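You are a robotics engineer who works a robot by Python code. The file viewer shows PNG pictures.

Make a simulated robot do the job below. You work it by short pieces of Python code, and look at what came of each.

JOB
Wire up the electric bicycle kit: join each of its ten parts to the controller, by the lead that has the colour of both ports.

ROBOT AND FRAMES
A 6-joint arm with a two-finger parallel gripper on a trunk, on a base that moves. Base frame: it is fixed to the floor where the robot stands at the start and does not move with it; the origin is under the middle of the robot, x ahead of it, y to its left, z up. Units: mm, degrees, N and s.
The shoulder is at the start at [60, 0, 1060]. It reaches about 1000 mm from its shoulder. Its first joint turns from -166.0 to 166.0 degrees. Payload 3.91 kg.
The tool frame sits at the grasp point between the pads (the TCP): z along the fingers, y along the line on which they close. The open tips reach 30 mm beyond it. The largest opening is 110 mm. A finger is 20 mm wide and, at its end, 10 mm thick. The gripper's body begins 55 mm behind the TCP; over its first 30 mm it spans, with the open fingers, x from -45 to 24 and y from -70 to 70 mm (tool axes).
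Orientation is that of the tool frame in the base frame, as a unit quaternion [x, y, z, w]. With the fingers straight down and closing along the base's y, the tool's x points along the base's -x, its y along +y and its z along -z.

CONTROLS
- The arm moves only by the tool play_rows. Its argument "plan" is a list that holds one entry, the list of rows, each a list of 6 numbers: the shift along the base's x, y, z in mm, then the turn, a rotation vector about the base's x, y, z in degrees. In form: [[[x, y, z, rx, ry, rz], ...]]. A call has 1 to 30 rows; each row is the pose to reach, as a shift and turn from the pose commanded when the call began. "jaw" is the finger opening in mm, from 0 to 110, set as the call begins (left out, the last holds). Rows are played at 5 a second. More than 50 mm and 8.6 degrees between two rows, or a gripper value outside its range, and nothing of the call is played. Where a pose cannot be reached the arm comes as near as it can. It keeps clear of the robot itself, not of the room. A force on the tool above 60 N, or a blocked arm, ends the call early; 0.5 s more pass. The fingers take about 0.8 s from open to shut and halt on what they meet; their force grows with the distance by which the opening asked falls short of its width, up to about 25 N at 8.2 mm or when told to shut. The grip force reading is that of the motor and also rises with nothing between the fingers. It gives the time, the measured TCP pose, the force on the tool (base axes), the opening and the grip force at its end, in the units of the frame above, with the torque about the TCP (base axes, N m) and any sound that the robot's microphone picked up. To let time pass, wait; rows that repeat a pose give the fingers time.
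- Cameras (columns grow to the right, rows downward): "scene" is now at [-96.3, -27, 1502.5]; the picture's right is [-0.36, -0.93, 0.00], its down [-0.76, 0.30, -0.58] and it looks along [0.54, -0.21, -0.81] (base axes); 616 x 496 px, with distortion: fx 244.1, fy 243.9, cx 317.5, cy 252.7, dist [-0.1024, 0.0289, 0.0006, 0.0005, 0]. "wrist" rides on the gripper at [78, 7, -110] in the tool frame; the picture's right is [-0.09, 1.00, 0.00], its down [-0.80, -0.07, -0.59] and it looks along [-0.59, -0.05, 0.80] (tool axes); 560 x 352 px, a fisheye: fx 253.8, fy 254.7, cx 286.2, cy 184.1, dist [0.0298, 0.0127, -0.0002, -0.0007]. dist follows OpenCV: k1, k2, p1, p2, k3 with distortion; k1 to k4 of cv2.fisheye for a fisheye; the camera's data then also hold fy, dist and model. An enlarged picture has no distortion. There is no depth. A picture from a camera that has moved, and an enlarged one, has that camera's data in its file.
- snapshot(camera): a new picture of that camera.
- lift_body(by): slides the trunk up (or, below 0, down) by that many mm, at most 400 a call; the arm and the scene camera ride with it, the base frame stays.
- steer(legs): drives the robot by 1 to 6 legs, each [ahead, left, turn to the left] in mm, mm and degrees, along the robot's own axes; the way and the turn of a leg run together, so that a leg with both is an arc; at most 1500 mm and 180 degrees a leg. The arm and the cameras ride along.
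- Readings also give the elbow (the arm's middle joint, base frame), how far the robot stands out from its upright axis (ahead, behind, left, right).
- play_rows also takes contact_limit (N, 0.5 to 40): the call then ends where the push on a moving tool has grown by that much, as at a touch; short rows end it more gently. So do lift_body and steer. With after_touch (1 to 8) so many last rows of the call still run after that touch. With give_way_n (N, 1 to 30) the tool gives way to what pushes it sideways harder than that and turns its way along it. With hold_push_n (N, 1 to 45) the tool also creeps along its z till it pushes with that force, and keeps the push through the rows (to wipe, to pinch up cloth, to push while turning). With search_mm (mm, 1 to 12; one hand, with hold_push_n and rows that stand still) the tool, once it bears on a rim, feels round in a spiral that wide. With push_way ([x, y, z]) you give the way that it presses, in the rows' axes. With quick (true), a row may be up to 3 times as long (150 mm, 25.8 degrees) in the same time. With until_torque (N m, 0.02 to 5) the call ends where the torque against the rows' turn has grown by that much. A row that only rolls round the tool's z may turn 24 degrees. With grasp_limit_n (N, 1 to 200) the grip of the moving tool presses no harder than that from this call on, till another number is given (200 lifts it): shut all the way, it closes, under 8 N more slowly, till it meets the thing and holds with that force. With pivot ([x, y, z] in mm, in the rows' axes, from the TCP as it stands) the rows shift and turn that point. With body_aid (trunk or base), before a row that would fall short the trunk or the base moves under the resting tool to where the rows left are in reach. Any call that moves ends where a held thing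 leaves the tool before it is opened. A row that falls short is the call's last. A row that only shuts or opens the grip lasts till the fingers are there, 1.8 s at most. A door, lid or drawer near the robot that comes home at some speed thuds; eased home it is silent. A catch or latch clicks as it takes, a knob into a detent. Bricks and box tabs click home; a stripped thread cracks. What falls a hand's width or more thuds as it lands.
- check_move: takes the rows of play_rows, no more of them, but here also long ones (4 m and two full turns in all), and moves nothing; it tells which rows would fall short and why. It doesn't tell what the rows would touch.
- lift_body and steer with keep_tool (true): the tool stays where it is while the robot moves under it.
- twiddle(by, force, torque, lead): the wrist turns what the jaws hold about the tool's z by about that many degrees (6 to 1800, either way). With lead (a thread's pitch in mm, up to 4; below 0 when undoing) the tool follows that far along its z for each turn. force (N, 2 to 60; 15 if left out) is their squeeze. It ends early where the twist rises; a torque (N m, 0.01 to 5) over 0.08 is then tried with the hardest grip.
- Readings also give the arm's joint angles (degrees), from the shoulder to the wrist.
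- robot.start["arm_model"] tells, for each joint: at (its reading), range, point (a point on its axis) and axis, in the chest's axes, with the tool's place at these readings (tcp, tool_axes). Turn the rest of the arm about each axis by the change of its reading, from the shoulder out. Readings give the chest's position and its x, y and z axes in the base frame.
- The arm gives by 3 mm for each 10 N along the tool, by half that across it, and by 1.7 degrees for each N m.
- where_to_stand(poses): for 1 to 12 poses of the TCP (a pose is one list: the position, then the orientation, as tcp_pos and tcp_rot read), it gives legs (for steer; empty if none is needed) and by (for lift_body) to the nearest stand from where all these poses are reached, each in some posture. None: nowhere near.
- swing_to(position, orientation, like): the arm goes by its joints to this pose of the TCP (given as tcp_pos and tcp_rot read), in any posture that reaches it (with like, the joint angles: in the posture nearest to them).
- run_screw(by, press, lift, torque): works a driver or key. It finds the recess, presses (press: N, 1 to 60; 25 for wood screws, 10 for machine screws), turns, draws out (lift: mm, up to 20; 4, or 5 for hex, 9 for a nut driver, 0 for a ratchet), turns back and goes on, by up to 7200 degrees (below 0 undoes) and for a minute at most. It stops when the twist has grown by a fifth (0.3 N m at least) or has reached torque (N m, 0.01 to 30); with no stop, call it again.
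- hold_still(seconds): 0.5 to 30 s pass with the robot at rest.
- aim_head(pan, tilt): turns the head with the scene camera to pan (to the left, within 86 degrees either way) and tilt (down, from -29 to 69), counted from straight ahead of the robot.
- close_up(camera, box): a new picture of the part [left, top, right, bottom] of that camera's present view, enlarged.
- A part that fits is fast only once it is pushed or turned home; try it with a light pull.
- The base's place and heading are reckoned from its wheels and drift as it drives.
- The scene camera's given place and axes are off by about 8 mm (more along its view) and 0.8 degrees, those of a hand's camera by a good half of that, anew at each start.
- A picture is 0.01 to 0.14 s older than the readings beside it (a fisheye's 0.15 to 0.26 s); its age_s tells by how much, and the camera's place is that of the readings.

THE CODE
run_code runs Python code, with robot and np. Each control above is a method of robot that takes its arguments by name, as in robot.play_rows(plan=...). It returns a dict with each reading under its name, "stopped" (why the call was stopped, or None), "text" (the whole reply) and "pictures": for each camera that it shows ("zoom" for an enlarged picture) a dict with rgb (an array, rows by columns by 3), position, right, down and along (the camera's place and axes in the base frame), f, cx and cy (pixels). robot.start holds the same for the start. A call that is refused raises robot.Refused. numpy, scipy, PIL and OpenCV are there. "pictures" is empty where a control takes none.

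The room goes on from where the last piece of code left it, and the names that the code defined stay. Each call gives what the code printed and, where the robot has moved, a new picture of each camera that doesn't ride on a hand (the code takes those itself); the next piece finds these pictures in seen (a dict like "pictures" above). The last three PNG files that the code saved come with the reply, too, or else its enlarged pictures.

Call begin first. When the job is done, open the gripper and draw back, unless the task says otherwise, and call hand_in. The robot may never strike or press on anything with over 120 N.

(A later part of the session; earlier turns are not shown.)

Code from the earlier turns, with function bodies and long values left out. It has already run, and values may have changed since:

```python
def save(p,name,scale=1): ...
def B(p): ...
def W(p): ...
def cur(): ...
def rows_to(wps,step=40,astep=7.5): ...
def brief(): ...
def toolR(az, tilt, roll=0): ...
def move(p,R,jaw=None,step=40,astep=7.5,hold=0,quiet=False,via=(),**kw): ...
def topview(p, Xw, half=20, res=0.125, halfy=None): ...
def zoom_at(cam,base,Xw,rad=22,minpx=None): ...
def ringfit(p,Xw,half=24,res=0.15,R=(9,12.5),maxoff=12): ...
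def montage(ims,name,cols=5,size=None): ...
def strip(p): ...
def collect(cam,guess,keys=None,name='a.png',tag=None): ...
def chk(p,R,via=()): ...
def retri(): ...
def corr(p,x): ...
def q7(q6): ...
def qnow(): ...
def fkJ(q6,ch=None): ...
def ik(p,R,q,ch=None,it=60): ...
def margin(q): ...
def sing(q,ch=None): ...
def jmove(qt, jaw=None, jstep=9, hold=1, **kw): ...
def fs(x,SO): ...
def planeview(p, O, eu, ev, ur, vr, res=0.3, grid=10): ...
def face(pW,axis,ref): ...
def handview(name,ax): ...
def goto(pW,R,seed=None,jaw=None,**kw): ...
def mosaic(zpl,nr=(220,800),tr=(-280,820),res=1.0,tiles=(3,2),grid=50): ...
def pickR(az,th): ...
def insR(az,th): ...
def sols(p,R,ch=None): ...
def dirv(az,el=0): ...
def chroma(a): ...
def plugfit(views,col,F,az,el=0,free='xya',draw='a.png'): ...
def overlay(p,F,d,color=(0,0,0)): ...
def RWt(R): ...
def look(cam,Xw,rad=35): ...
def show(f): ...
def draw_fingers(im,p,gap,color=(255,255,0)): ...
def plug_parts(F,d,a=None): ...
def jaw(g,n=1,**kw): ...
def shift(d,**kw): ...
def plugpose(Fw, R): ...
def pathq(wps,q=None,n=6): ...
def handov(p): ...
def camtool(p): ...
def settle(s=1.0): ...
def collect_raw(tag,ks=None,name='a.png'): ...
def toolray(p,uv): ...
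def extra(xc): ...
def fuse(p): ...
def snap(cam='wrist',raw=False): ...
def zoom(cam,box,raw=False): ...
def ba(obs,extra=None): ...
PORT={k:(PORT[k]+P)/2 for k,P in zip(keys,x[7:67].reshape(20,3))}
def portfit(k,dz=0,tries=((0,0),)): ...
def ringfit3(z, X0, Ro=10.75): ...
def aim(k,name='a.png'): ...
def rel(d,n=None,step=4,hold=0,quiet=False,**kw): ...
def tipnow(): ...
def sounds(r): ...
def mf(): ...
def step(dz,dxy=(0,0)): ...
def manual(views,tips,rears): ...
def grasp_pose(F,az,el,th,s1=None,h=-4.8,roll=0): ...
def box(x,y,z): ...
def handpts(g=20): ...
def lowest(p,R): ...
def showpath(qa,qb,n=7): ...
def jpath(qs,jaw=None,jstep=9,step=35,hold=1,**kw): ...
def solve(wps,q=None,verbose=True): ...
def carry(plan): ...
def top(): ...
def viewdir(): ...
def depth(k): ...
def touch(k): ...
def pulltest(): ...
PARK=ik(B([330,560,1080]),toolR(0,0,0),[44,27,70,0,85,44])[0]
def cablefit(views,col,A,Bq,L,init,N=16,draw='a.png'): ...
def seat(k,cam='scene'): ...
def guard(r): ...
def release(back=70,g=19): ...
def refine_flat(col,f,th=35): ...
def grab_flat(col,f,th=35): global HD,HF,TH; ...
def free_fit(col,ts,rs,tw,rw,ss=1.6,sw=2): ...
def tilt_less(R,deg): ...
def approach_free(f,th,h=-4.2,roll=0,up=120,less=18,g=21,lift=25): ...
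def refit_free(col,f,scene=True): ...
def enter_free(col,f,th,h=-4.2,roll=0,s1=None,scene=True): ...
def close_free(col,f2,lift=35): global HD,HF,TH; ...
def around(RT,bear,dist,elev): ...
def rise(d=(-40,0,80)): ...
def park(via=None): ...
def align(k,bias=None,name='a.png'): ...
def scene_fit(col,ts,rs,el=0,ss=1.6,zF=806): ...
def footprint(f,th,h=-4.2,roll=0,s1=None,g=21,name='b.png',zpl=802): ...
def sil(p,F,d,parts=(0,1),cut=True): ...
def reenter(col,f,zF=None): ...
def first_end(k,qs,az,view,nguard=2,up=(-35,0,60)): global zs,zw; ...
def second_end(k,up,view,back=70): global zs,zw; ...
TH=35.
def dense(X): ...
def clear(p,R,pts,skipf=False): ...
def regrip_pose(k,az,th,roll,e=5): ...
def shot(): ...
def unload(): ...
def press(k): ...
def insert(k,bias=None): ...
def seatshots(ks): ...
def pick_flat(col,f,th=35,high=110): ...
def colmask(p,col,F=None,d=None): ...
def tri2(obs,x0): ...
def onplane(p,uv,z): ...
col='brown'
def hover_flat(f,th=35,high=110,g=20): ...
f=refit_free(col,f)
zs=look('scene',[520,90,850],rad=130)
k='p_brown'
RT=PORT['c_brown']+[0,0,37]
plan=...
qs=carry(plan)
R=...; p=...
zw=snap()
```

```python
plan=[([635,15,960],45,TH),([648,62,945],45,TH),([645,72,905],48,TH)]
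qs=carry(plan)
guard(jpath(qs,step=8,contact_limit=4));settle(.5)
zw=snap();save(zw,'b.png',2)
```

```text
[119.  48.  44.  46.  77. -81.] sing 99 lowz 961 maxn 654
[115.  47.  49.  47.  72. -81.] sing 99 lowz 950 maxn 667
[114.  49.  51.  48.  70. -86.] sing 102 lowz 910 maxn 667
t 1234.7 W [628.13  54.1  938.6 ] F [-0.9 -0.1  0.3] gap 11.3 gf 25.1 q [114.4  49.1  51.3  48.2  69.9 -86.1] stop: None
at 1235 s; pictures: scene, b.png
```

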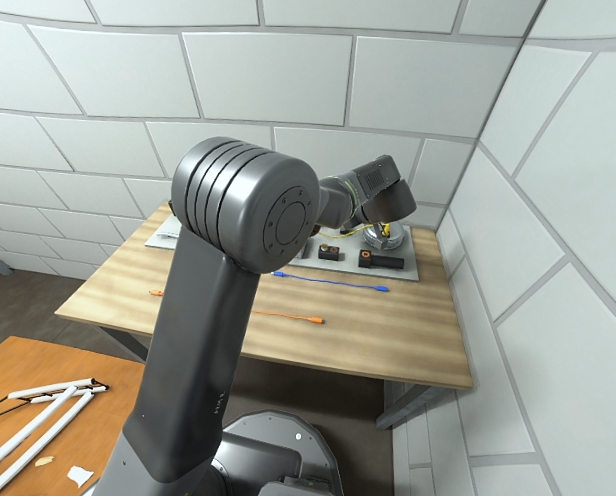

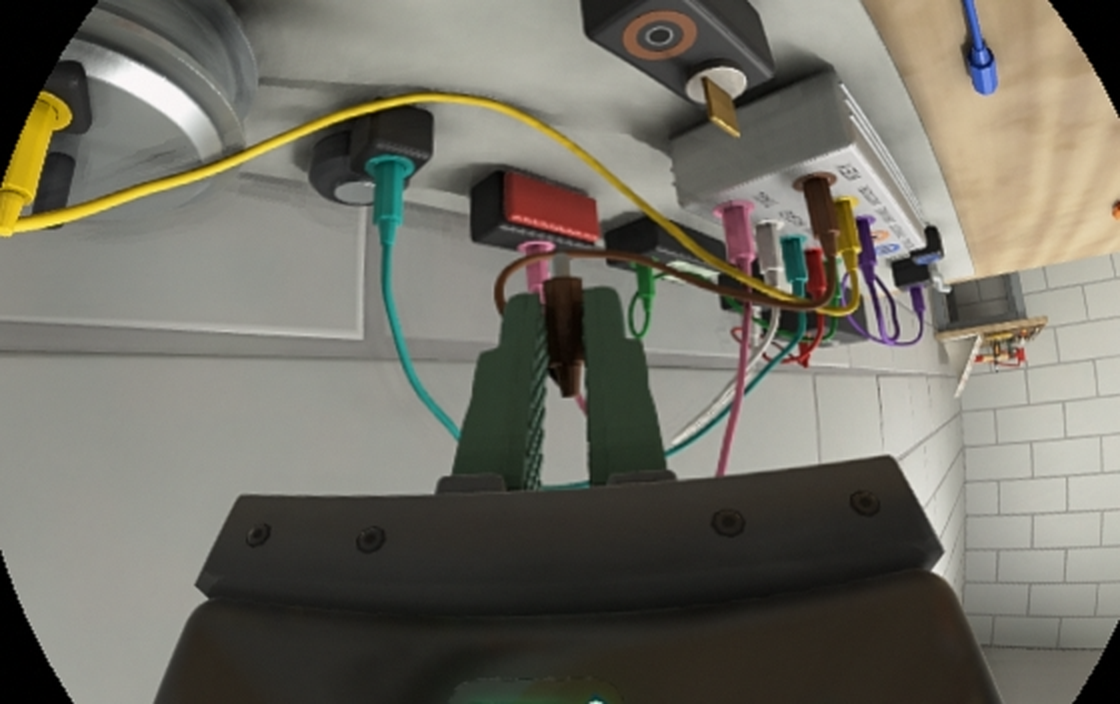

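```python
plan=[([610,66,895],52,TH),(PORT[k]+[0,-1,28],55,TH)]
qs=carry(plan)
guard(jpath(qs,step=6,contact_limit=4))
Rv=insR(55,TH);move(plugpose(PORT[k]+[0,0,22],Rv),Rv,hold=2);settle(.5)
X,tip,z=aim(k)
zw=snap();save(zw,'b.png',2)
print(lowest(*cur()), W(cur()[0]+handpts()@cur()[1].T)[-8:].round(0).tolist())
```

```text
[117.  48.  55.  49.  73. -93.] sing 103 lowz 900 maxn 665
[117.  49.  57.  49.  74. -98.] sing 108 lowz 877 maxn 630
t 1238.2 W [579.68  47.5  904.  ] F [-0.1  0.1 -0.4] gap 11.3 gf 24.7 q [117.4  49.   57.2  49.   74.  -97.8] stop: None
t 1238.9 W [578.93  49.74 899.2 ] F [-0.9 -0.7 -0.1] gap 11.3 gf 24.9 q [117.2  49.2  57.5  49.2  73.4 -98.2] stop: None
port: plane [-0.8  -2.07  0.  ] 3d [ 1.3   0.51 -1.44] n 120 | tip-port3d [-2.13 -0.07 15.  ] tip-map [-0.83  0.44 13.56] axis [ 0. -0. -1.]
(array([570.33,  73.98, 871.33]), np.float64(612.5603532278029)) [[511.0, -61.0, 922.0], [499.0, -79.0, 942.0], [487.0, -44.0, 922.0], [474.0, -62.0, 942.0], [500.0, -78.0, 900.0], [487.0, -96.0, 920.0], [475.0, -61.0, 900.0], [463.0, -79.0, 920.0]]
at 1239 s; pictures: scene, a.png, b.png
```

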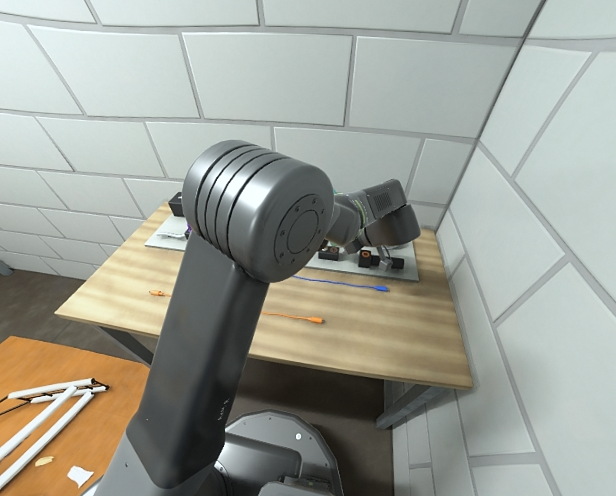

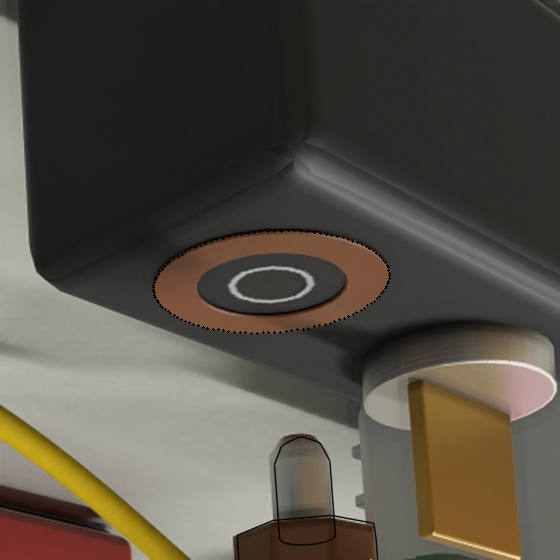

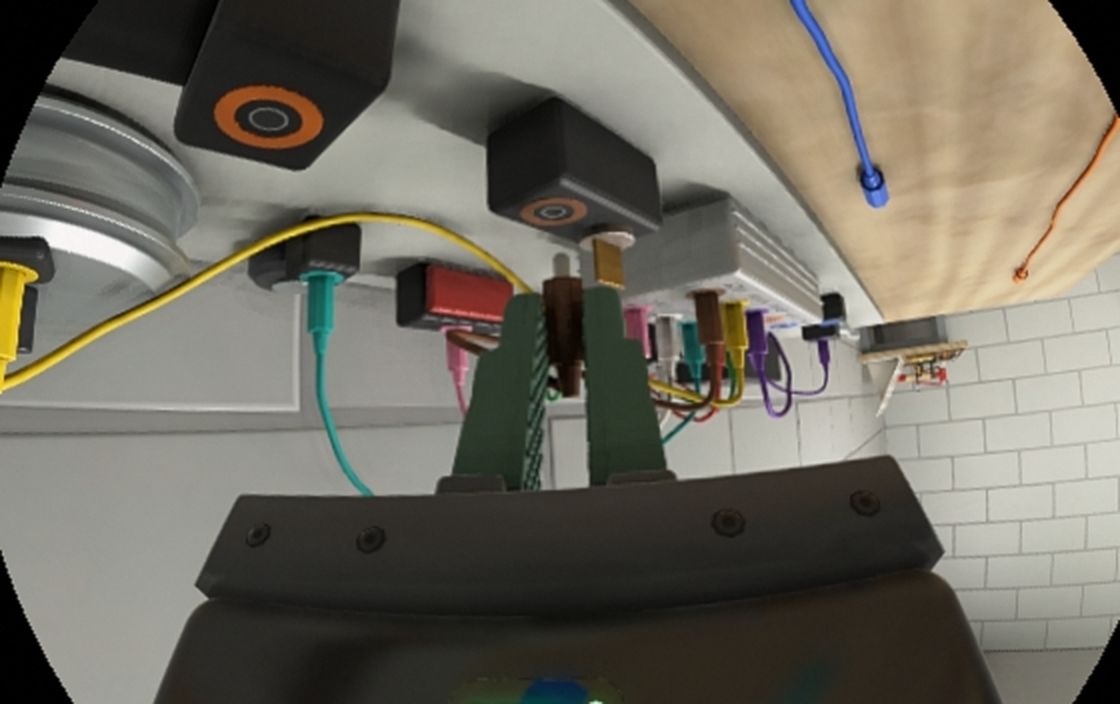

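```python
ok=insert(k)
if ok:
    release(70,g=18);rise([-35,0,70]);settle(.5)
zw=snap();save(zw,'b.png',2)
sh=seatshots(['p_brown','c_brown','c_yellow']);montage(sh,'c.png')
```

```text
port: plane [-0.8  -2.06  0.  ] 3d [ 1.3   0.51 -1.44] n 120 | tip-port3d [-1.81 -0.3  15.  ] tip-map [-0.5   0.21 13.56] axis [ 0. -0. -1.]
port: plane [-0.11 -1.92  0.  ] 3d [ 0.92 -0.64 -0.59] n 117 | tip-port3d [-0.74 -0.32  3.47] tip-map [ 0.18 -0.96  2.88] axis [ 0. -0. -1.]
touch: tip [ 0.41 -1.09 -3.21] F [ 0.95  0.31 -1.56] stopped []
  dz -4 tip [ 0.45 -1.68 -3.35] F [0.31 1.07 7.69] []
  dz -1.8 tip [ 0.47 -0.94 -4.79] F [0.24 1.15 9.97] []
  dz -1.8 tip [ 1.39 -1.37 -5.65] F [-0.19  1.3  11.68] []
  dz -1.8 tip [-0.62 -0.92 -9.15] F [-0.22  1.73  8.46] ['heard: snap']
  dz -1.8 tip [ 0.06  0.2  -9.69] F [-0.29  1.11 10.62] []
  dz -1.8 tip [ 0.04  0.19 -9.78] F [-0.46  1.77 15.18] []
  dz 5.5 tip [ 0.01  0.13 -9.69] F [0.01 1.32 3.55] []
  dz 1.0 tip [ 0.08  0.07 -9.75] F [0.88 0.74 1.87] []
final tip [ -0.01  -0.26 -10.24] ok True
t 1254.5 W [580.91  49.08 875.3 ] F [ 0.8 -0.4  0.1] gap 18.5 gf 0.0 q [ 117.4   51.3   58.1   49.9   72.  -100.2] stop: None
t 1257.9 W [551.3    5.23 923.5 ] F [-0.5  0.1 -0.7] gap 18.5 gf 0.2 q [122.   47.8  56.3  48.3  78.7 -99.1] stop: None
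t 1261.6 W [515.89   6.96 992.9 ] F [ 0.   0.2 -0.1] gap 18.5 gf 0.1 q [123.8  40.3  57.9  47.5  84.1 -95.8] stop: None
at 1262 s; pictures: scene, a.png, b.png, c.png
```

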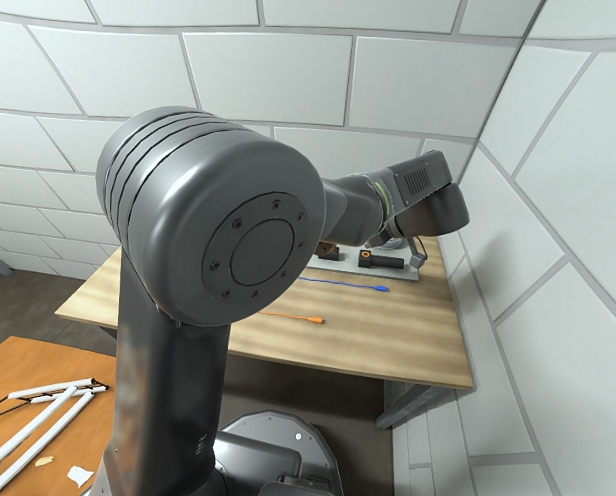

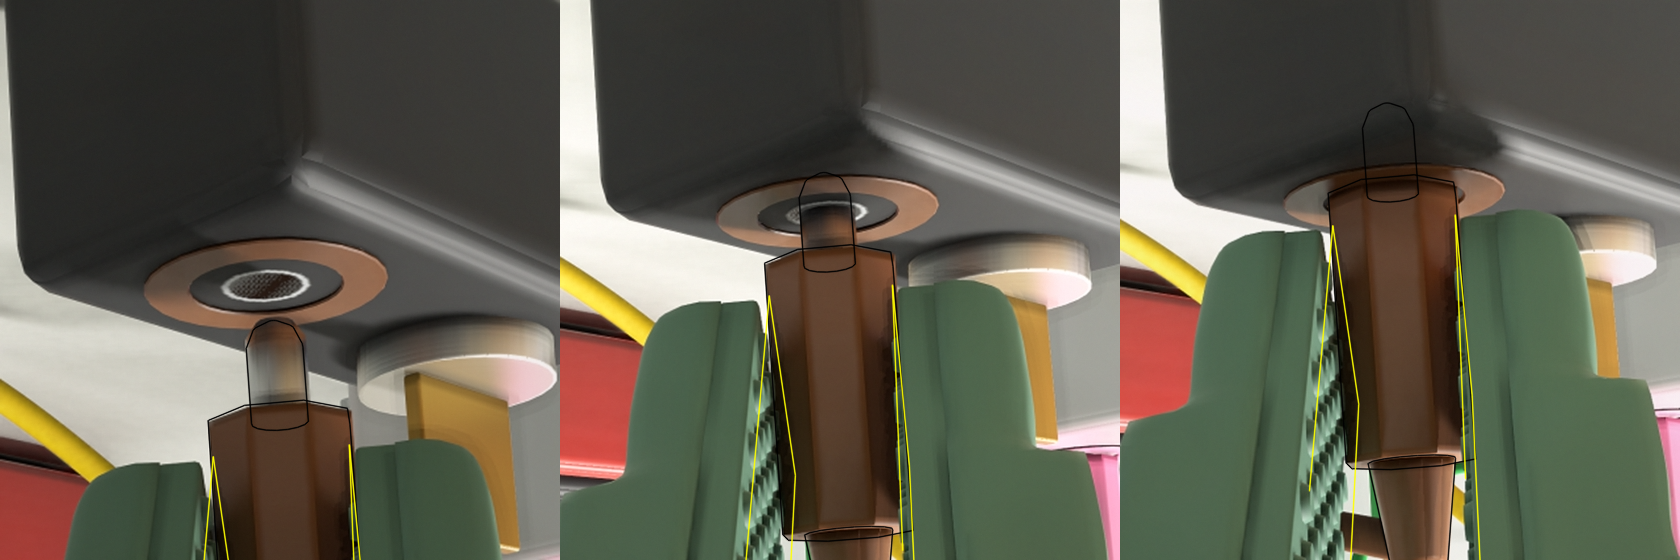

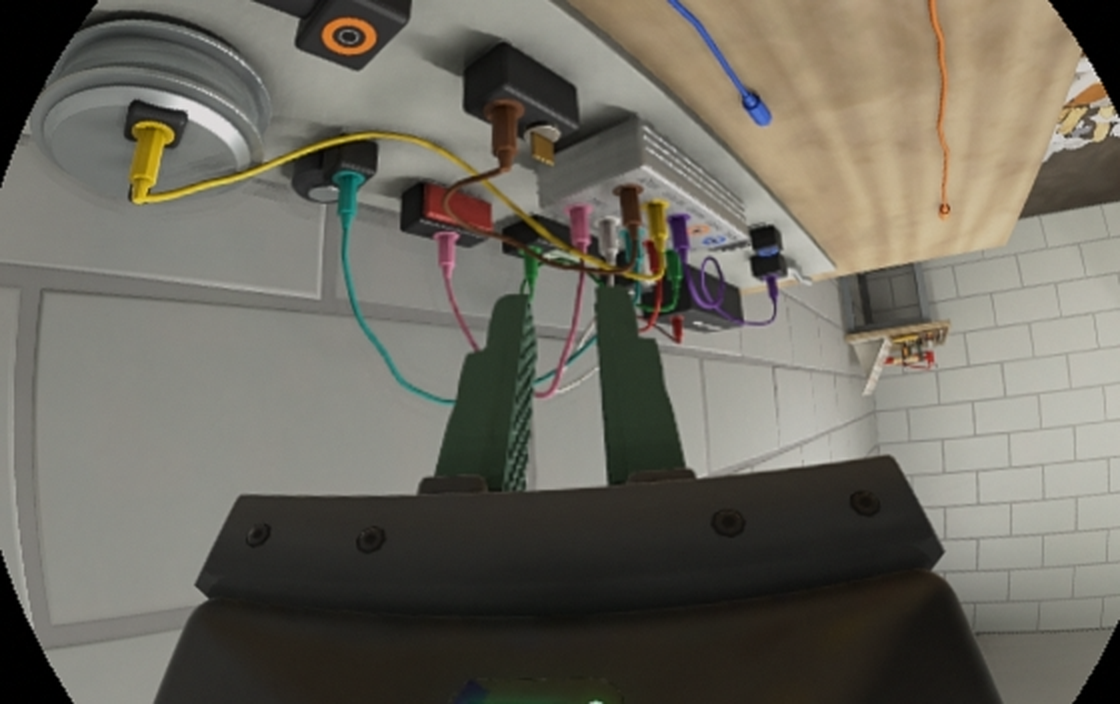

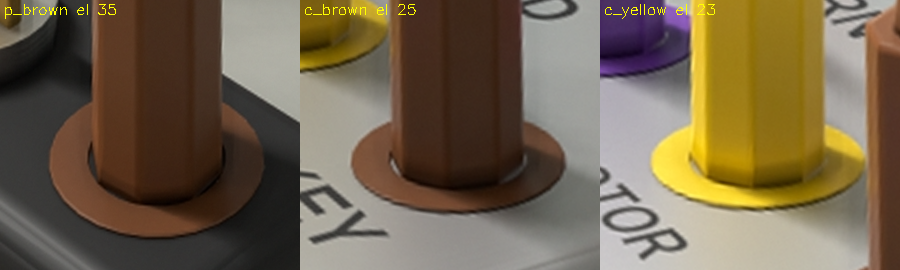

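```python
qs=solve([([490,60,1060],tilt_less(cur()[1],20))])
guard(jpath(qs,step=20));jpath([PARK]);settle(.5)
zs=look('scene',[570,230,860],rad=260);save(zs,'c.png',1.6)
col='blue';k='p_blue'
v=look('scene',[500,216,806],rad=45)
f=plugfit([v],col,[500,229,806],92);show(f)
p,R=grasp_pose(f['F'],f['az'],0,35,h=-5.2);P=W(B(p)+handpts()@R.T);print(P[P[:,0]>525].round(0).tolist())
```

```text
[113.  29.  60.  27.  85. -80.] sing 114 lowz 965 maxn 551
t 1263.5 W [ 488.43   60.85 1059.2 ] F [0.  0.7 0. ] gap 18.5 gf 0.0 q [113.   29.4  60.5  26.5  84.6 -79.7] stop: None
t 1268.3 W [ 328.6   560.12 1081.6 ] F [ 0.9  0.3 -0.5] gap 18.5 gf 0.1 q [40.2 20.6 70.1 -0.2 89.1 49. ] stop: None
{'F': array([500.4 , 231.57, 806.  ]), 'az': 90.34, 'el': 0.0, 'score': 0.97}
[[557.0, 139.0, 839.0], [557.0, 99.0, 866.0], [557.0, 165.0, 877.0], [557.0, 126.0, 904.0], [526.0, 122.0, 824.0], [526.0, 92.0, 844.0]]
at 1269 s; pictures: scene, c.png, a.png
```

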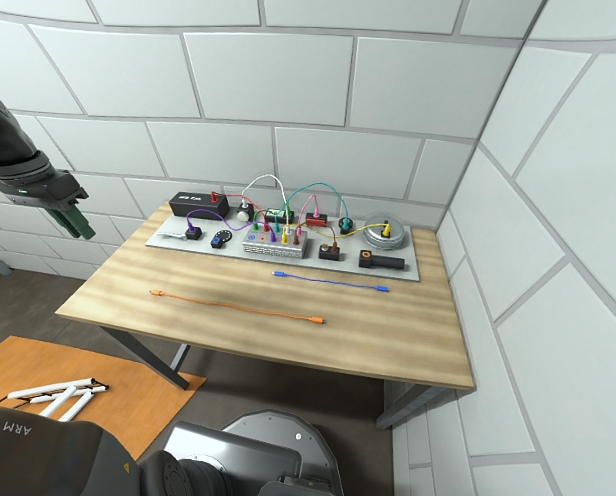

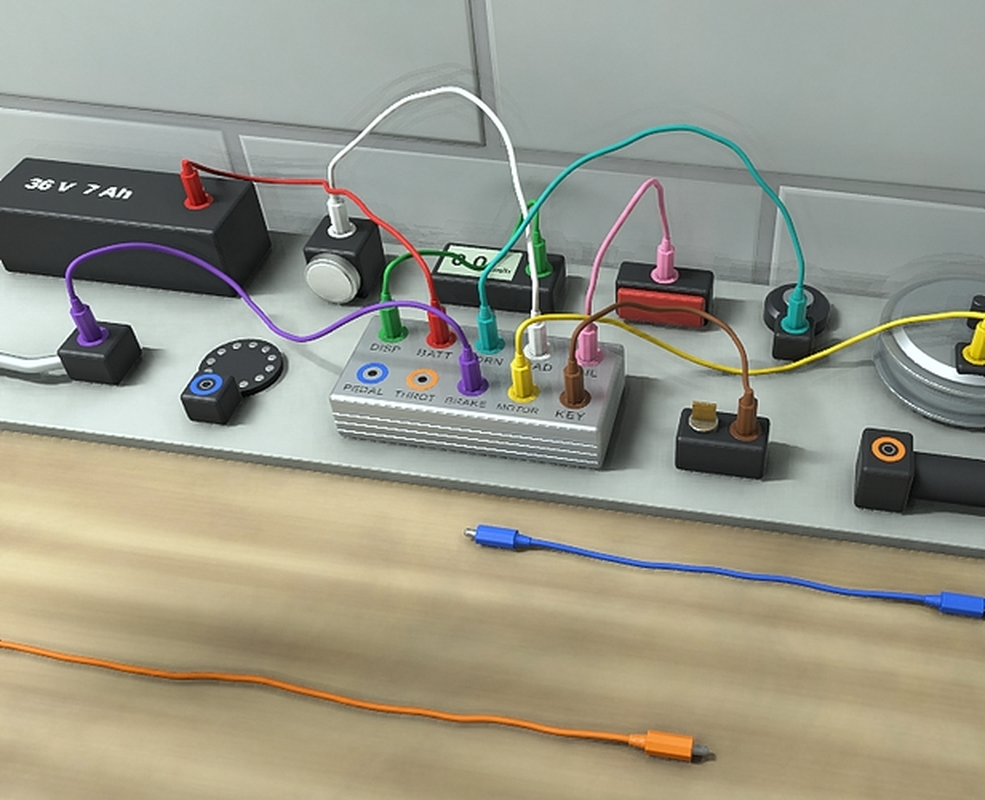

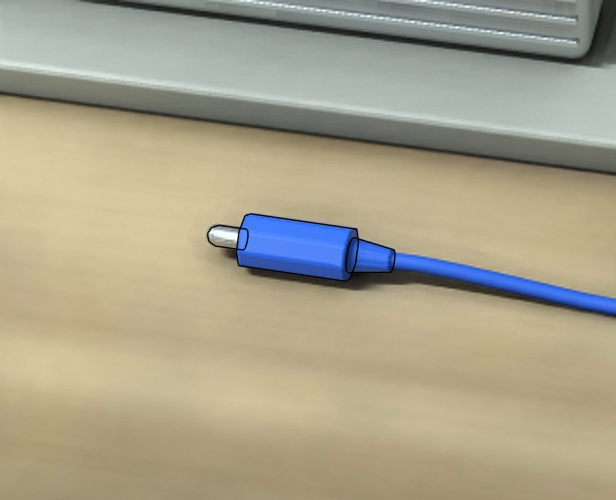

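```python
th=37
p,R=grasp_pose(f['F'],f['az'],0,th,h=-5.2);ph=p-RWt(R)[:,2]*22+[0,0,16]
qg,ok=ik(B(ph+[-10,0,130]),R,[100,40,90,55,75,45]);print(ok,qg.round(0));showpath(qnow(),qg)
assert ok
jpath([qg],jaw=21);move(ph+[0,0,55],R,step=20);guard(move(ph,R,step=5,contact_limit=4,hold=1));settle(.5)
zw=look('wrist',f['F']-dirv(f['az'])*13,rad=32)
f2=plugfit([zw],col,f['F'],f['az']);show(f2)
zs=look('scene',[530,150,860],rad=150);save(zs,'c.png',1.6)
```

```text
True [110.  40.  63.  49.  98.  67.]
[40. 21. 70. -0. 89. 49.] tcp [ 329.  560. 1082.] low [ 319.  539. 1052.] maxn 374 wrist [ 329.  560. 1217.] sing 118
[52. 24. 69.  8. 91. 52.] tcp [ 372.  512. 1056.] low [ 372.  491. 1024.] maxn 434 wrist [ 390.  502. 1190.] sing 121
[63. 27. 68. 16. 92. 55.] tcp [ 409.  458. 1035.] low [ 400.  441. 1002.] maxn 481 wrist [ 440.  431. 1163.] sing 123
[75. 30. 66. 24. 94. 58.] tcp [ 441.  398. 1017.] low [424. 388. 984.] maxn 523 wrist [ 477.  350. 1138.] sing 125
[86. 33. 65. 33. 95. 61.] tcp [ 466.  332. 1003.] low [445. 330. 972.] maxn 549 wrist [ 498.  261. 1113.] sing 126
[98. 36. 64. 41. 97. 64.] tcp [483. 259. 993.] low [460. 267. 964.] maxn 558 wrist [ 504.  167. 1090.] sing 127
[110.  40.  63.  49.  98.  67.] tcp [491. 179. 986.] low [512. 197. 960.] maxn 547 wrist [ 491.   72. 1067.] sing 128
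t 1273.1 W [489.75 177.62 984.8 ] F [-0.9  0.  -0.4] gap 21.3 gf 0.2 q [109.6  39.5  63.2  49.   98.1  67.4] stop: None
t 1274.3 W [500.31 180.84 911.  ] F [ 0.7 -0.2 -0.1] gap 21.3 gf 0.1 q [109.   45.8  65.3  48.7  92.2  61.4] stop: None
t 1276.9 W [500.01 180.07 856.9 ] F [-0.8  0.5 -0.6] gap 21.3 gf 0.1 q [109.   50.2  67.1  48.6  87.6  56.3] stop: None
{'F': array([500.6 , 231.32, 806.  ]), 'az': 90.36, 'el': 0.0, 'score': 0.98}
at 1277 s; pictures: scene, a.png, c.png
```

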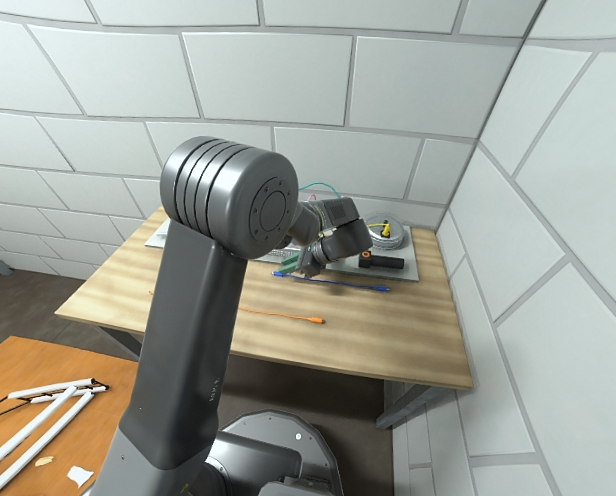

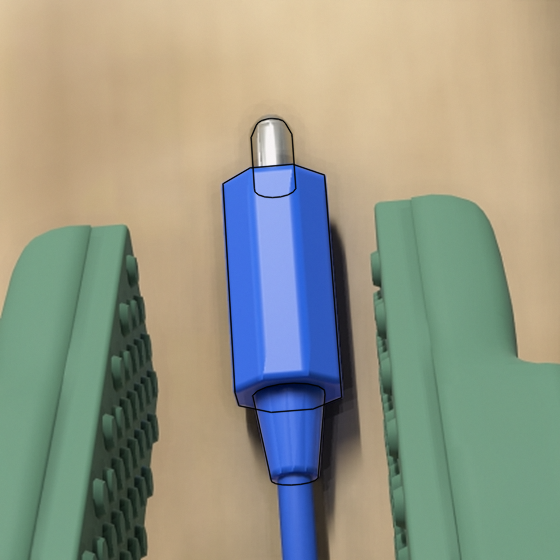

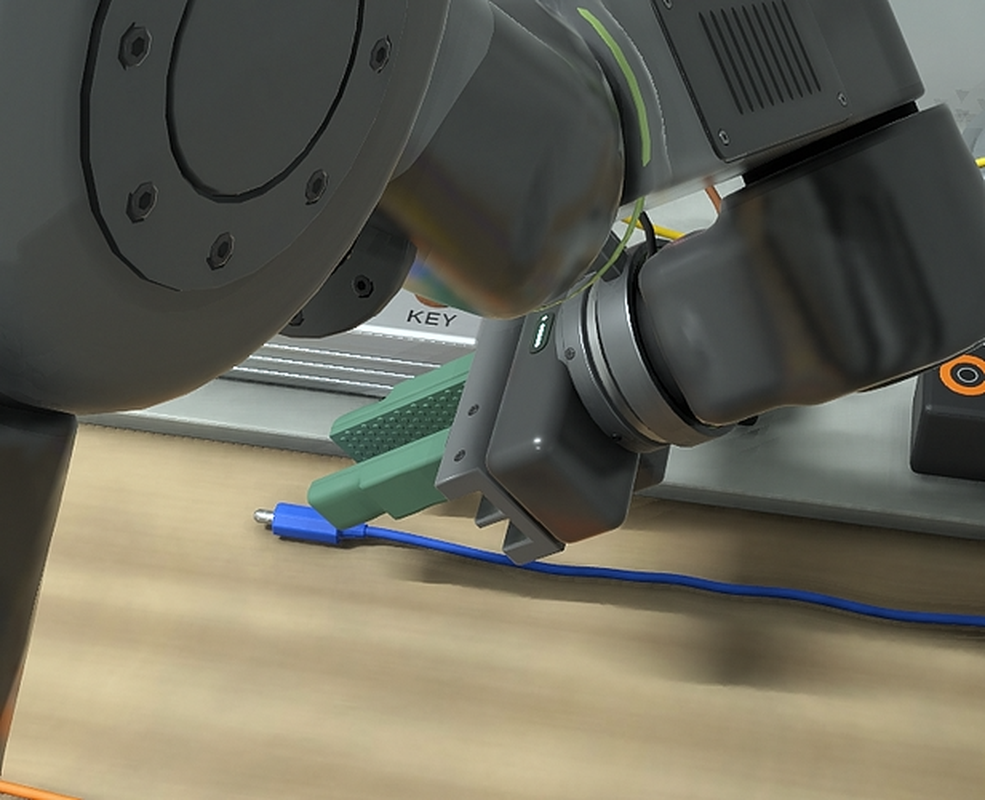

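```python
grab_flat(col,f2,th)
plan=[([470,250,900],-90,-40),([445,330,905],-90,-10),([440,430,890],-80,15),([440,510,885],-70,22)]
qs=carry(plan)
```

```text
{'F': array([500.  , 231.35, 806.  ]), 'az': 90.32, 'el': 0.0, 'score': 0.98}
corr [ -0.51   1.09 -13.37]
corner z 799.972097153182 True
{'F': array([500.69, 230.63, 805.97]), 'az': 90.39, 'el': 0.0, 'score': 0.98}
in hand [ 4.23  0.59 39.01] [ 0.6 -0.   0.8]
t 1284.2 W [501.68 197.46 826.3 ] F [-0.5 -1.1  0.2] gap 11.2 gf 24.9 q [107.4  52.9  68.2  49.6  84.9  54.7] stop: None
t 1285.7 W [501.1  193.83 860.9 ] F [ 0.4 -1.4  0.8] gap 11.2 gf 25.4 q [107.8  49.8  67.3  49.2  87.8  57.5] stop: None
slip [ 0.11 -0.43]
finger end above the face 3.86715848837357 TH 36.78551568328855
[102.  36.  75.  39.  82.  67.] sing 126 lowz 834 maxn 558
[77. 27. 83. 10. 68. 98.] sing 114 lowz 894 maxn 526
[ 54.  34.  81. -14.  72. 120.] sing 111 lowz 897 maxn 504
[ 45.  39.  75. -21.  76. 122.] sing 109 lowz 891 maxn 496
at 1286 s; pictures: scene, a.png
```

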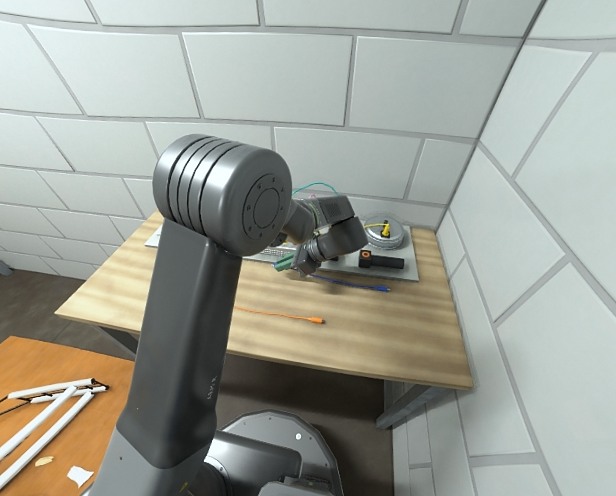

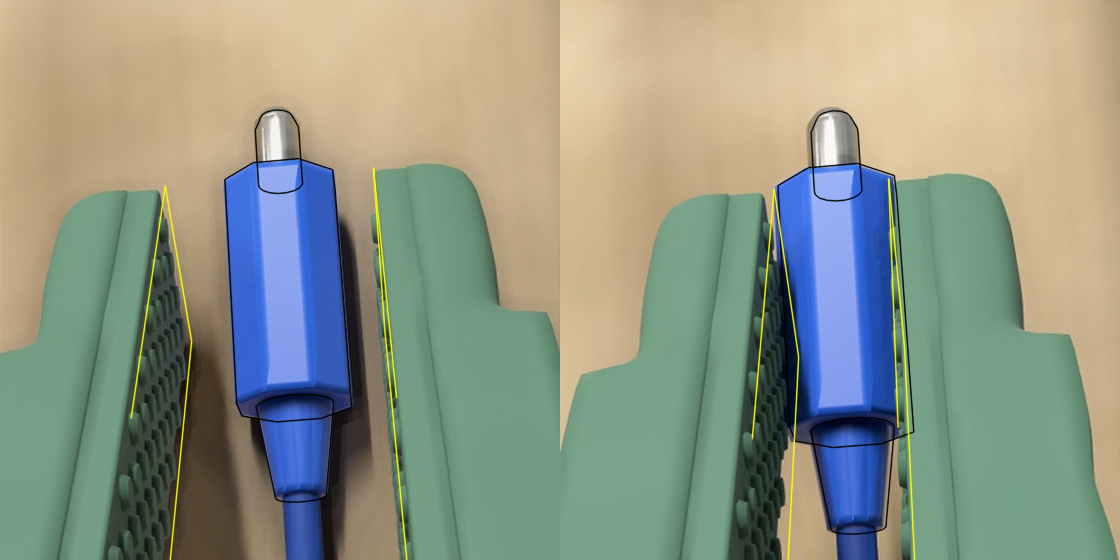

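```python
guard(jpath(qs[:1],step=10));guard(jpath(qs[1:],step=12));settle(.5)
zs=look('scene',[480,370,840],rad=190);save(zs,'c.png',1.6)
```

```text
t 1288.4 W [468.42 222.82 927.4 ] F [-0.3 -0.1 -0.4] gap 11.2 gf 24.4 q [101.6  36.1  74.6  39.4  81.9  67.1] stop: None
t 1295.5 W [435.76 520.86 924.  ] F [-1.5  0.   0.1] gap 11.2 gf 24.8 q [ 44.9  39.   75.4 -20.9  75.6 121.5] stop: None
t 1296.2 W [435.72 523.08 922.5 ] F [-0.1  0.3 -0.3] gap 11.2 gf 25.4 q [ 44.6  39.3  75.1 -20.9  76.3 121.6] stop: None
at 1297 s; pictures: scene, c.png
```

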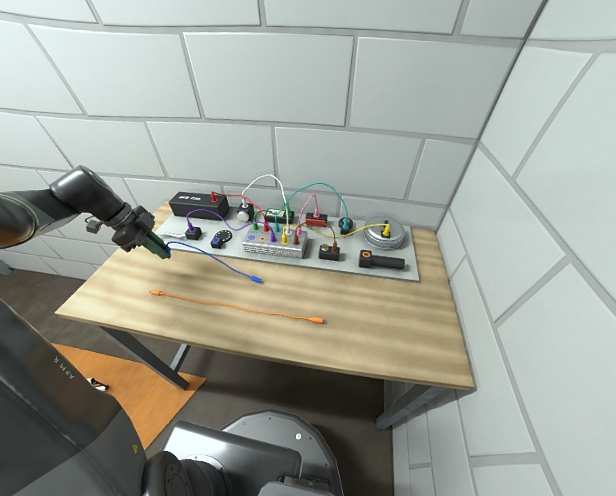

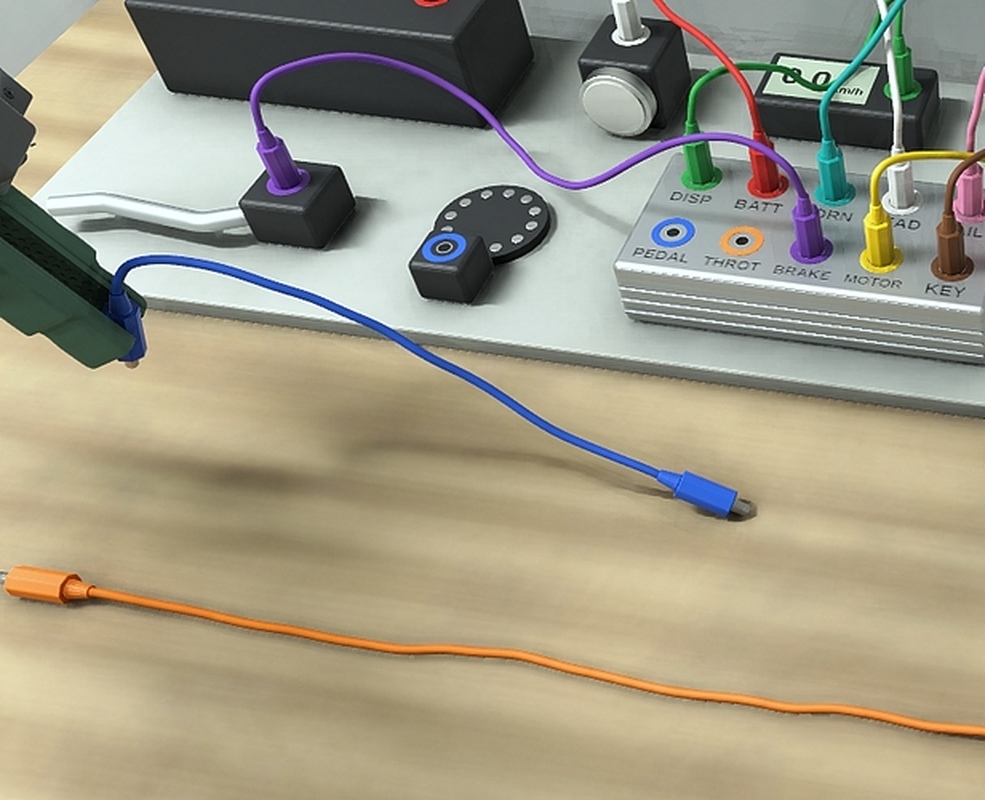

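```python
plan=[([500,495,890],-55,30),([550,455,885],-38,TH),(PORT[k]+[-3,0,30],-35,TH)]
qs=carry(plan)
ok=first_end(k,qs,-35,[520,350,850],up=(-35,10,60));print(ok)
```

```text
[ 47.  42.  74. -32.  71. 110.] sing 101 lowz 890 maxn 532
[ 52.  41.  82. -44.  56. 100.] sing 82 lowz 889 maxn 568
[ 54.  42.  82. -46.  52.  98.] sing 76 lowz 872 maxn 585
t 1297.7 W [491.19 507.8  926.5 ] F [0.2 0.4 0.3] gap 11.2 gf 25.1 q [ 47.   41.8  73.8 -31.6  71.5 109.5] stop: None
t 1301.6 W [549.94 457.63 902.8 ] F [-0.3  0.1 -0.3] gap 11.2 gf 24.6 q [ 54.4  42.3  81.8 -45.7  51.7  97.9] stop: None
t 1302.3 W [554.29 461.05 894.4 ] F [0.1 0.9 0.4] gap 11.2 gf 24.8 q [ 54.5  43.4  81.6 -46.2  51.   98.6] stop: None
port: plane [-0.27 -0.21  0.  ] 3d [-0.14 -0.31 -0.07] n 120 | tip-port3d [-0.45  1.43 13.04] tip-map [-0.59  1.12 12.97] axis [-0. -0. -1.]
port: plane [-1.25 -0.69  0.  ] 3d [-0.35 -1.21 -0.92] n 107 | tip-port3d [-0.26  0.33  4.1 ] tip-map [-0.61 -0.88  3.19] axis [-0. -0. -1.]
touch: tip [-0.61 -0.85 -3.06] F [ 1.08 -1.04 -0.51] stopped []
  dz -4 tip [-0.49 -0.2  -4.57] F [-0.38 -1.9   6.08] []
  dz -1.8 tip [ 0.59 -0.35 -4.69] F [-0.74 -3.13  8.98] []
  dz -1.8 tip [ 0.3  -1.04 -5.36] F [-0.94 -3.78 12.13] []
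  dz -1.8 tip [-0.69 -1.6  -7.95] F [-1.09 -2.73  9.03] ['heard: snap']
  dz -1.8 tip [ -0.5   -1.49 -10.65] F [-1.26 -2.58 10.44] []
  dz -1.8 tip [ -0.48  -1.53 -10.69] F [-1.28 -2.91 14.69] []
  dz 5.3 tip [ -0.56  -1.42 -10.64] F [ 0.07 -3.59  3.64] []
  dz 1.0 tip [ -0.63  -1.49 -10.69] F [ 0.45 -2.01  1.7 ] []
final tip [ -0.57  -1.35 -10.1 ] ok True
t 1317.9 W [554.  458.2 869.9] F [-0.6  0.5 -0.2] gap 19.1 gf 0.0 q [ 54.8  45.2  83.1 -48.5  48.5 101.9] stop: None
t 1321.1 W [519.51 483.21 926.5 ] F [0.3 0.1 0.2] gap 19.1 gf 0.0 q [ 50.2  39.   83.1 -44.3  55.5  99.4] stop: None
t 1324.6 W [484.99 492.49 987.3 ] F [-0.2  0.7  0. ] gap 19.1 gf 0.0 q [ 46.6  32.5  82.6 -41.1  62.8  96.5] stop: None
True
at 1325 s; pictures: scene, a.png, b.png, c.png
```

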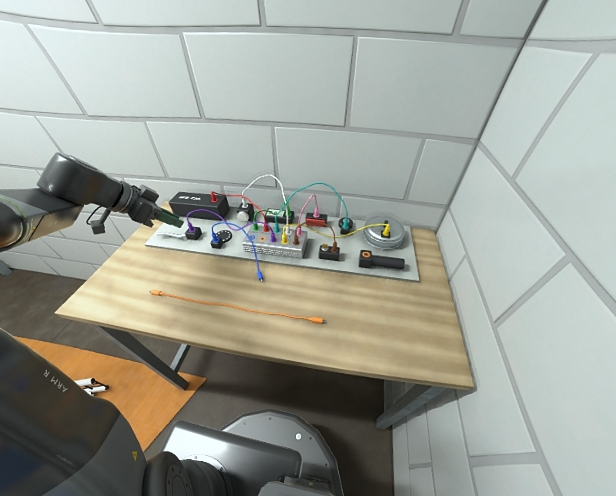

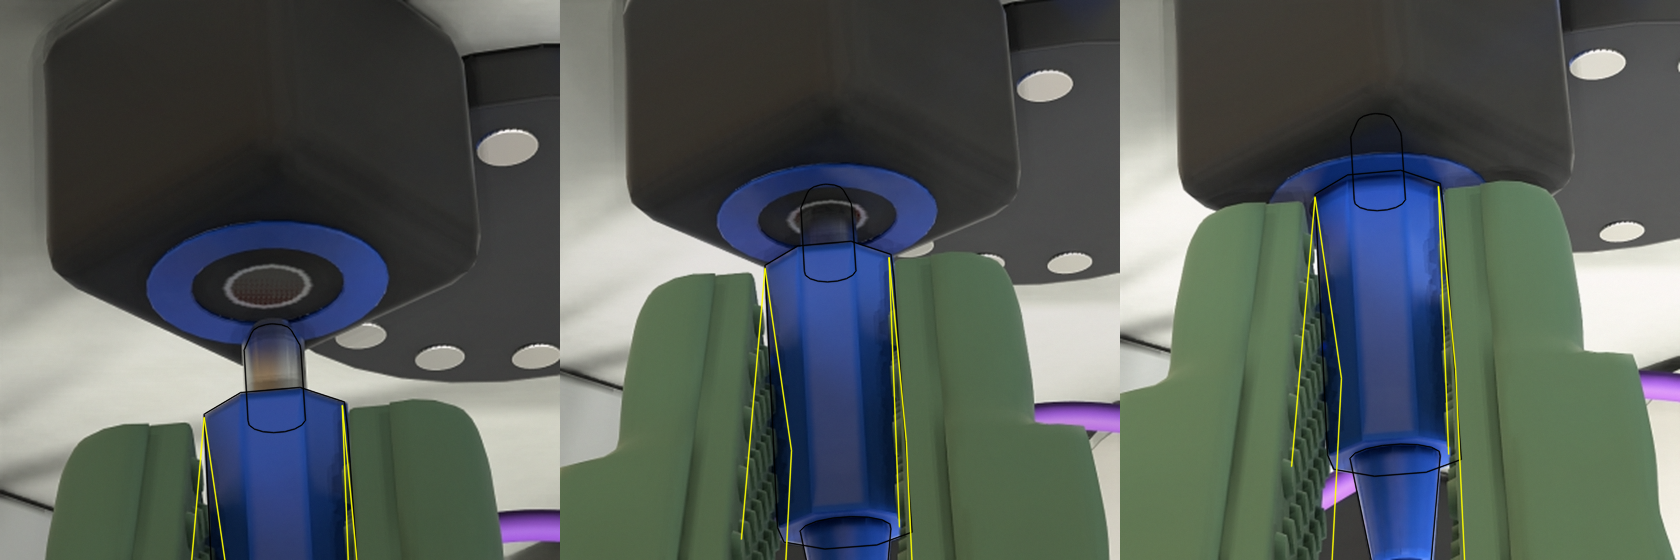

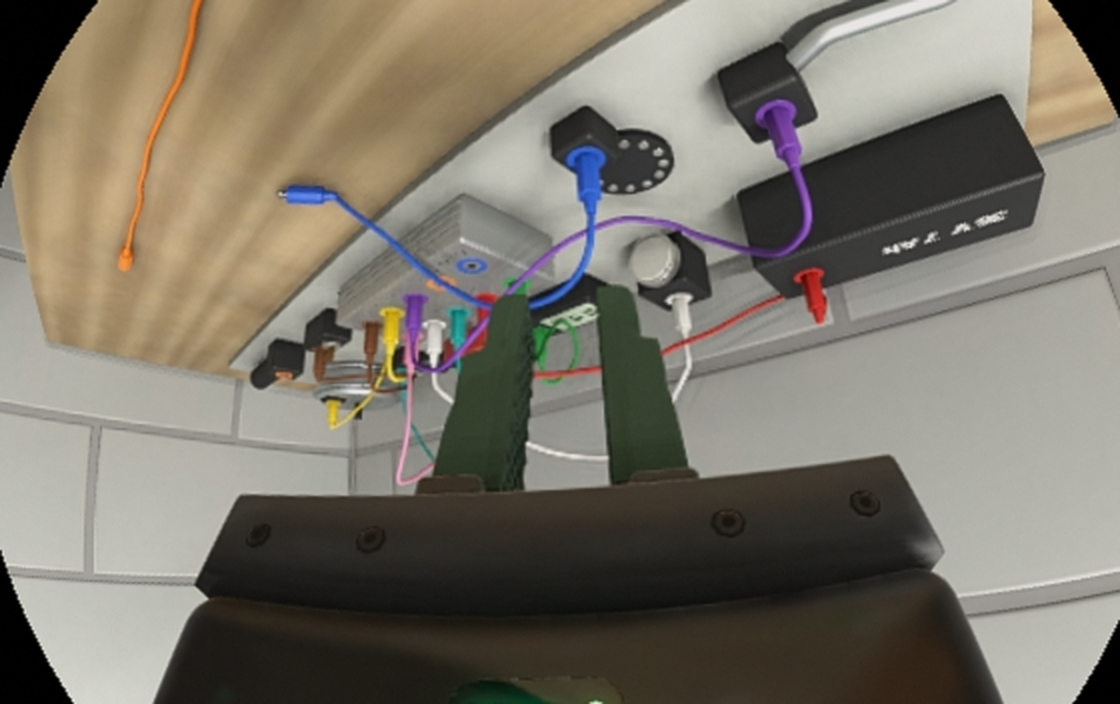

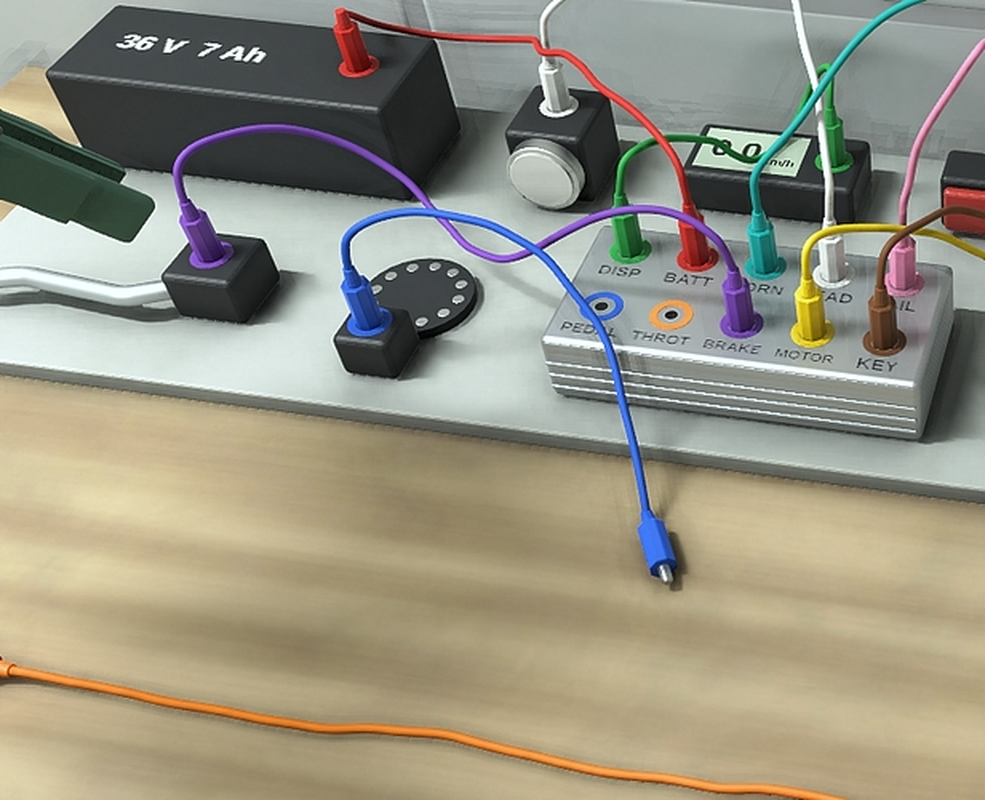

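```python
f=scene_fit(col,(668,580),(653,525),el=0)
f=plugfit([look('wrist',f['F']-dirv(f['az'])*13,rad=40),look('scene',f['F']-dirv(f['az'])*13,rad=45)],col,f['F'],f['az'],0,free='xyzae');show(f)
Bq=f['F']-dirv(f['az'],f['el'])*37
XB=cablefit([zw,zs],col,PORT['p_blue']+[0,0,37],Bq,263,[[571,440,905],[560,380,905],[520,320,850]],N=20,draw='b.png');print(XB.round(0))
for th in (45,55,62):
    p,R=grasp_pose(f['F'],f['az'],0,th,h=-5.2)
    P=W(B(p)+handpts()@R.T);print(th,P[P[:,0]>525].round(0).tolist())
    L=(B(XB)-B(p))@R;print(L[-14:].round(0).tolist())
    q=solve([(p,R)])[0];print([W(x).round(0) for x in fkJ(q)[3][-3:]])
```

```text
[473.78 264.15 806.  ] -149.4510160357534 34.680013795832686
{'F': array([471.64, 263.52, 806.  ]), 'az': -147.71, 'el': 0.0, 'score': 0.98}
{'F': array([471.4 , 263.33, 806.63]), 'az': -147.57, 'el': -0.46, 'score': 0.96}
[[571. 447. 875.]
 [571. 443. 888.]
 [572. 436. 899.]
 [575. 426. 906.]
 [579. 413. 907.]
 [584. 401. 905.]
 [589. 390. 899.]
 [591. 378. 893.]
 [585. 366. 891.]
 [577. 352. 892.]
 [575. 341. 887.]
 [573. 332. 879.]
 [570. 324. 870.]
 [564. 316. 862.]
 [556. 310. 855.]
 [547. 305. 847.]
 [538. 301. 839.]
 [529. 297. 831.]
 [519. 292. 824.]
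 [511. 287. 816.]
 [503. 283. 807.]]
45 [[576.0, 263.0, 852.0], [604.0, 282.0, 886.0], [544.0, 376.0, 886.0], [548.0, 246.0, 885.0], [577.0, 264.0, 919.0], [575.0, 300.0, 840.0], [597.0, 313.0, 866.0], [549.0, 342.0, 840.0], [570.0, 356.0, 866.0], [526.0, 289.0, 958.0], [544.0, 300.0, 980.0], [528.0, 325.0, 980.0], [526.0, 289.0, 1001.0]]
[[-46.0, 33.0, -136.0], [-40.0, 25.0, -126.0], [-30.0, 18.0, -118.0], [-27.0, 10.0, -109.0], [-29.0, 3.0, -98.0], [-30.0, -2.0, -87.0], [-29.0, -5.0, -75.0], [-27.0, -6.0, -62.0], [-26.0, -6.0, -50.0], [-24.0, -4.0, -37.0], [-22.0, -3.0, -25.0], [-20.0, -2.0, -12.0], [-19.0, -1.0, 1.0], [-19.0, -0.0, 13.0]]
[ 74.  61.  57. -13. 105. -16.] sing 92 lowz 801 maxn 604
[array([ 389.,  363., 1076.]), array([622., 359., 975.]), array([580., 332., 925.])]
55 [[569.0, 259.0, 864.0], [593.0, 274.0, 903.0], [533.0, 369.0, 903.0], [538.0, 239.0, 890.0], [561.0, 254.0, 929.0], [570.0, 297.0, 855.0], [588.0, 308.0, 885.0], [544.0, 339.0, 855.0], [561.0, 350.0, 885.0]]
[[-73.0, 33.0, -126.0], [-65.0, 25.0, -117.0], [-53.0, 18.0, -111.0], [-49.0, 10.0, -102.0], [-49.0, 3.0, -92.0], [-48.0, -2.0, -81.0], [-45.0, -5.0, -69.0], [-41.0, -6.0, -57.0], [-37.0, -6.0, -45.0], [-34.0, -4.0, -32.0], [-30.0, -3.0, -20.0], [-26.0, -2.0, -8.0], [-22.0, -1.0, 4.0], [-20.0, -0.0, 16.0]]
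[ 75.  55.  63. -10.  95. -16.] sing 92 lowz 801 maxn 593
[array([ 366.,  351., 1106.]), array([ 596.,  343., 1000.]), array([562., 321., 942.])]
62 [[564.0, 256.0, 870.0], [583.0, 268.0, 913.0], [529.0, 234.0, 892.0], [548.0, 246.0, 934.0], [565.0, 293.0, 864.0], [580.0, 303.0, 896.0], [539.0, 336.0, 864.0], [553.0, 345.0, 896.0]]
[[-90.0, 33.0, -117.0], [-81.0, 25.0, -109.0], [-69.0, 18.0, -104.0], [-64.0, 10.0, -96.0], [-62.0, 3.0, -86.0], [-60.0, -2.0, -75.0], [-55.0, -5.0, -63.0], [-50.0, -6.0, -52.0], [-45.0, -6.0, -40.0], [-40.0, -4.0, -28.0], [-35.0, -3.0, -17.0], [-29.0, -2.0, -6.0], [-24.0, -1.0, 6.0], [-20.0, -0.0, 18.0]]
[ 76.  52.  67.  -9.  87. -16.] sing 92 lowz 801 maxn 583
[array([ 348.,  341., 1125.]), array([ 576.,  330., 1014.]), array([548., 312., 952.])]
at 1325 s; pictures: a.png, b.png
```

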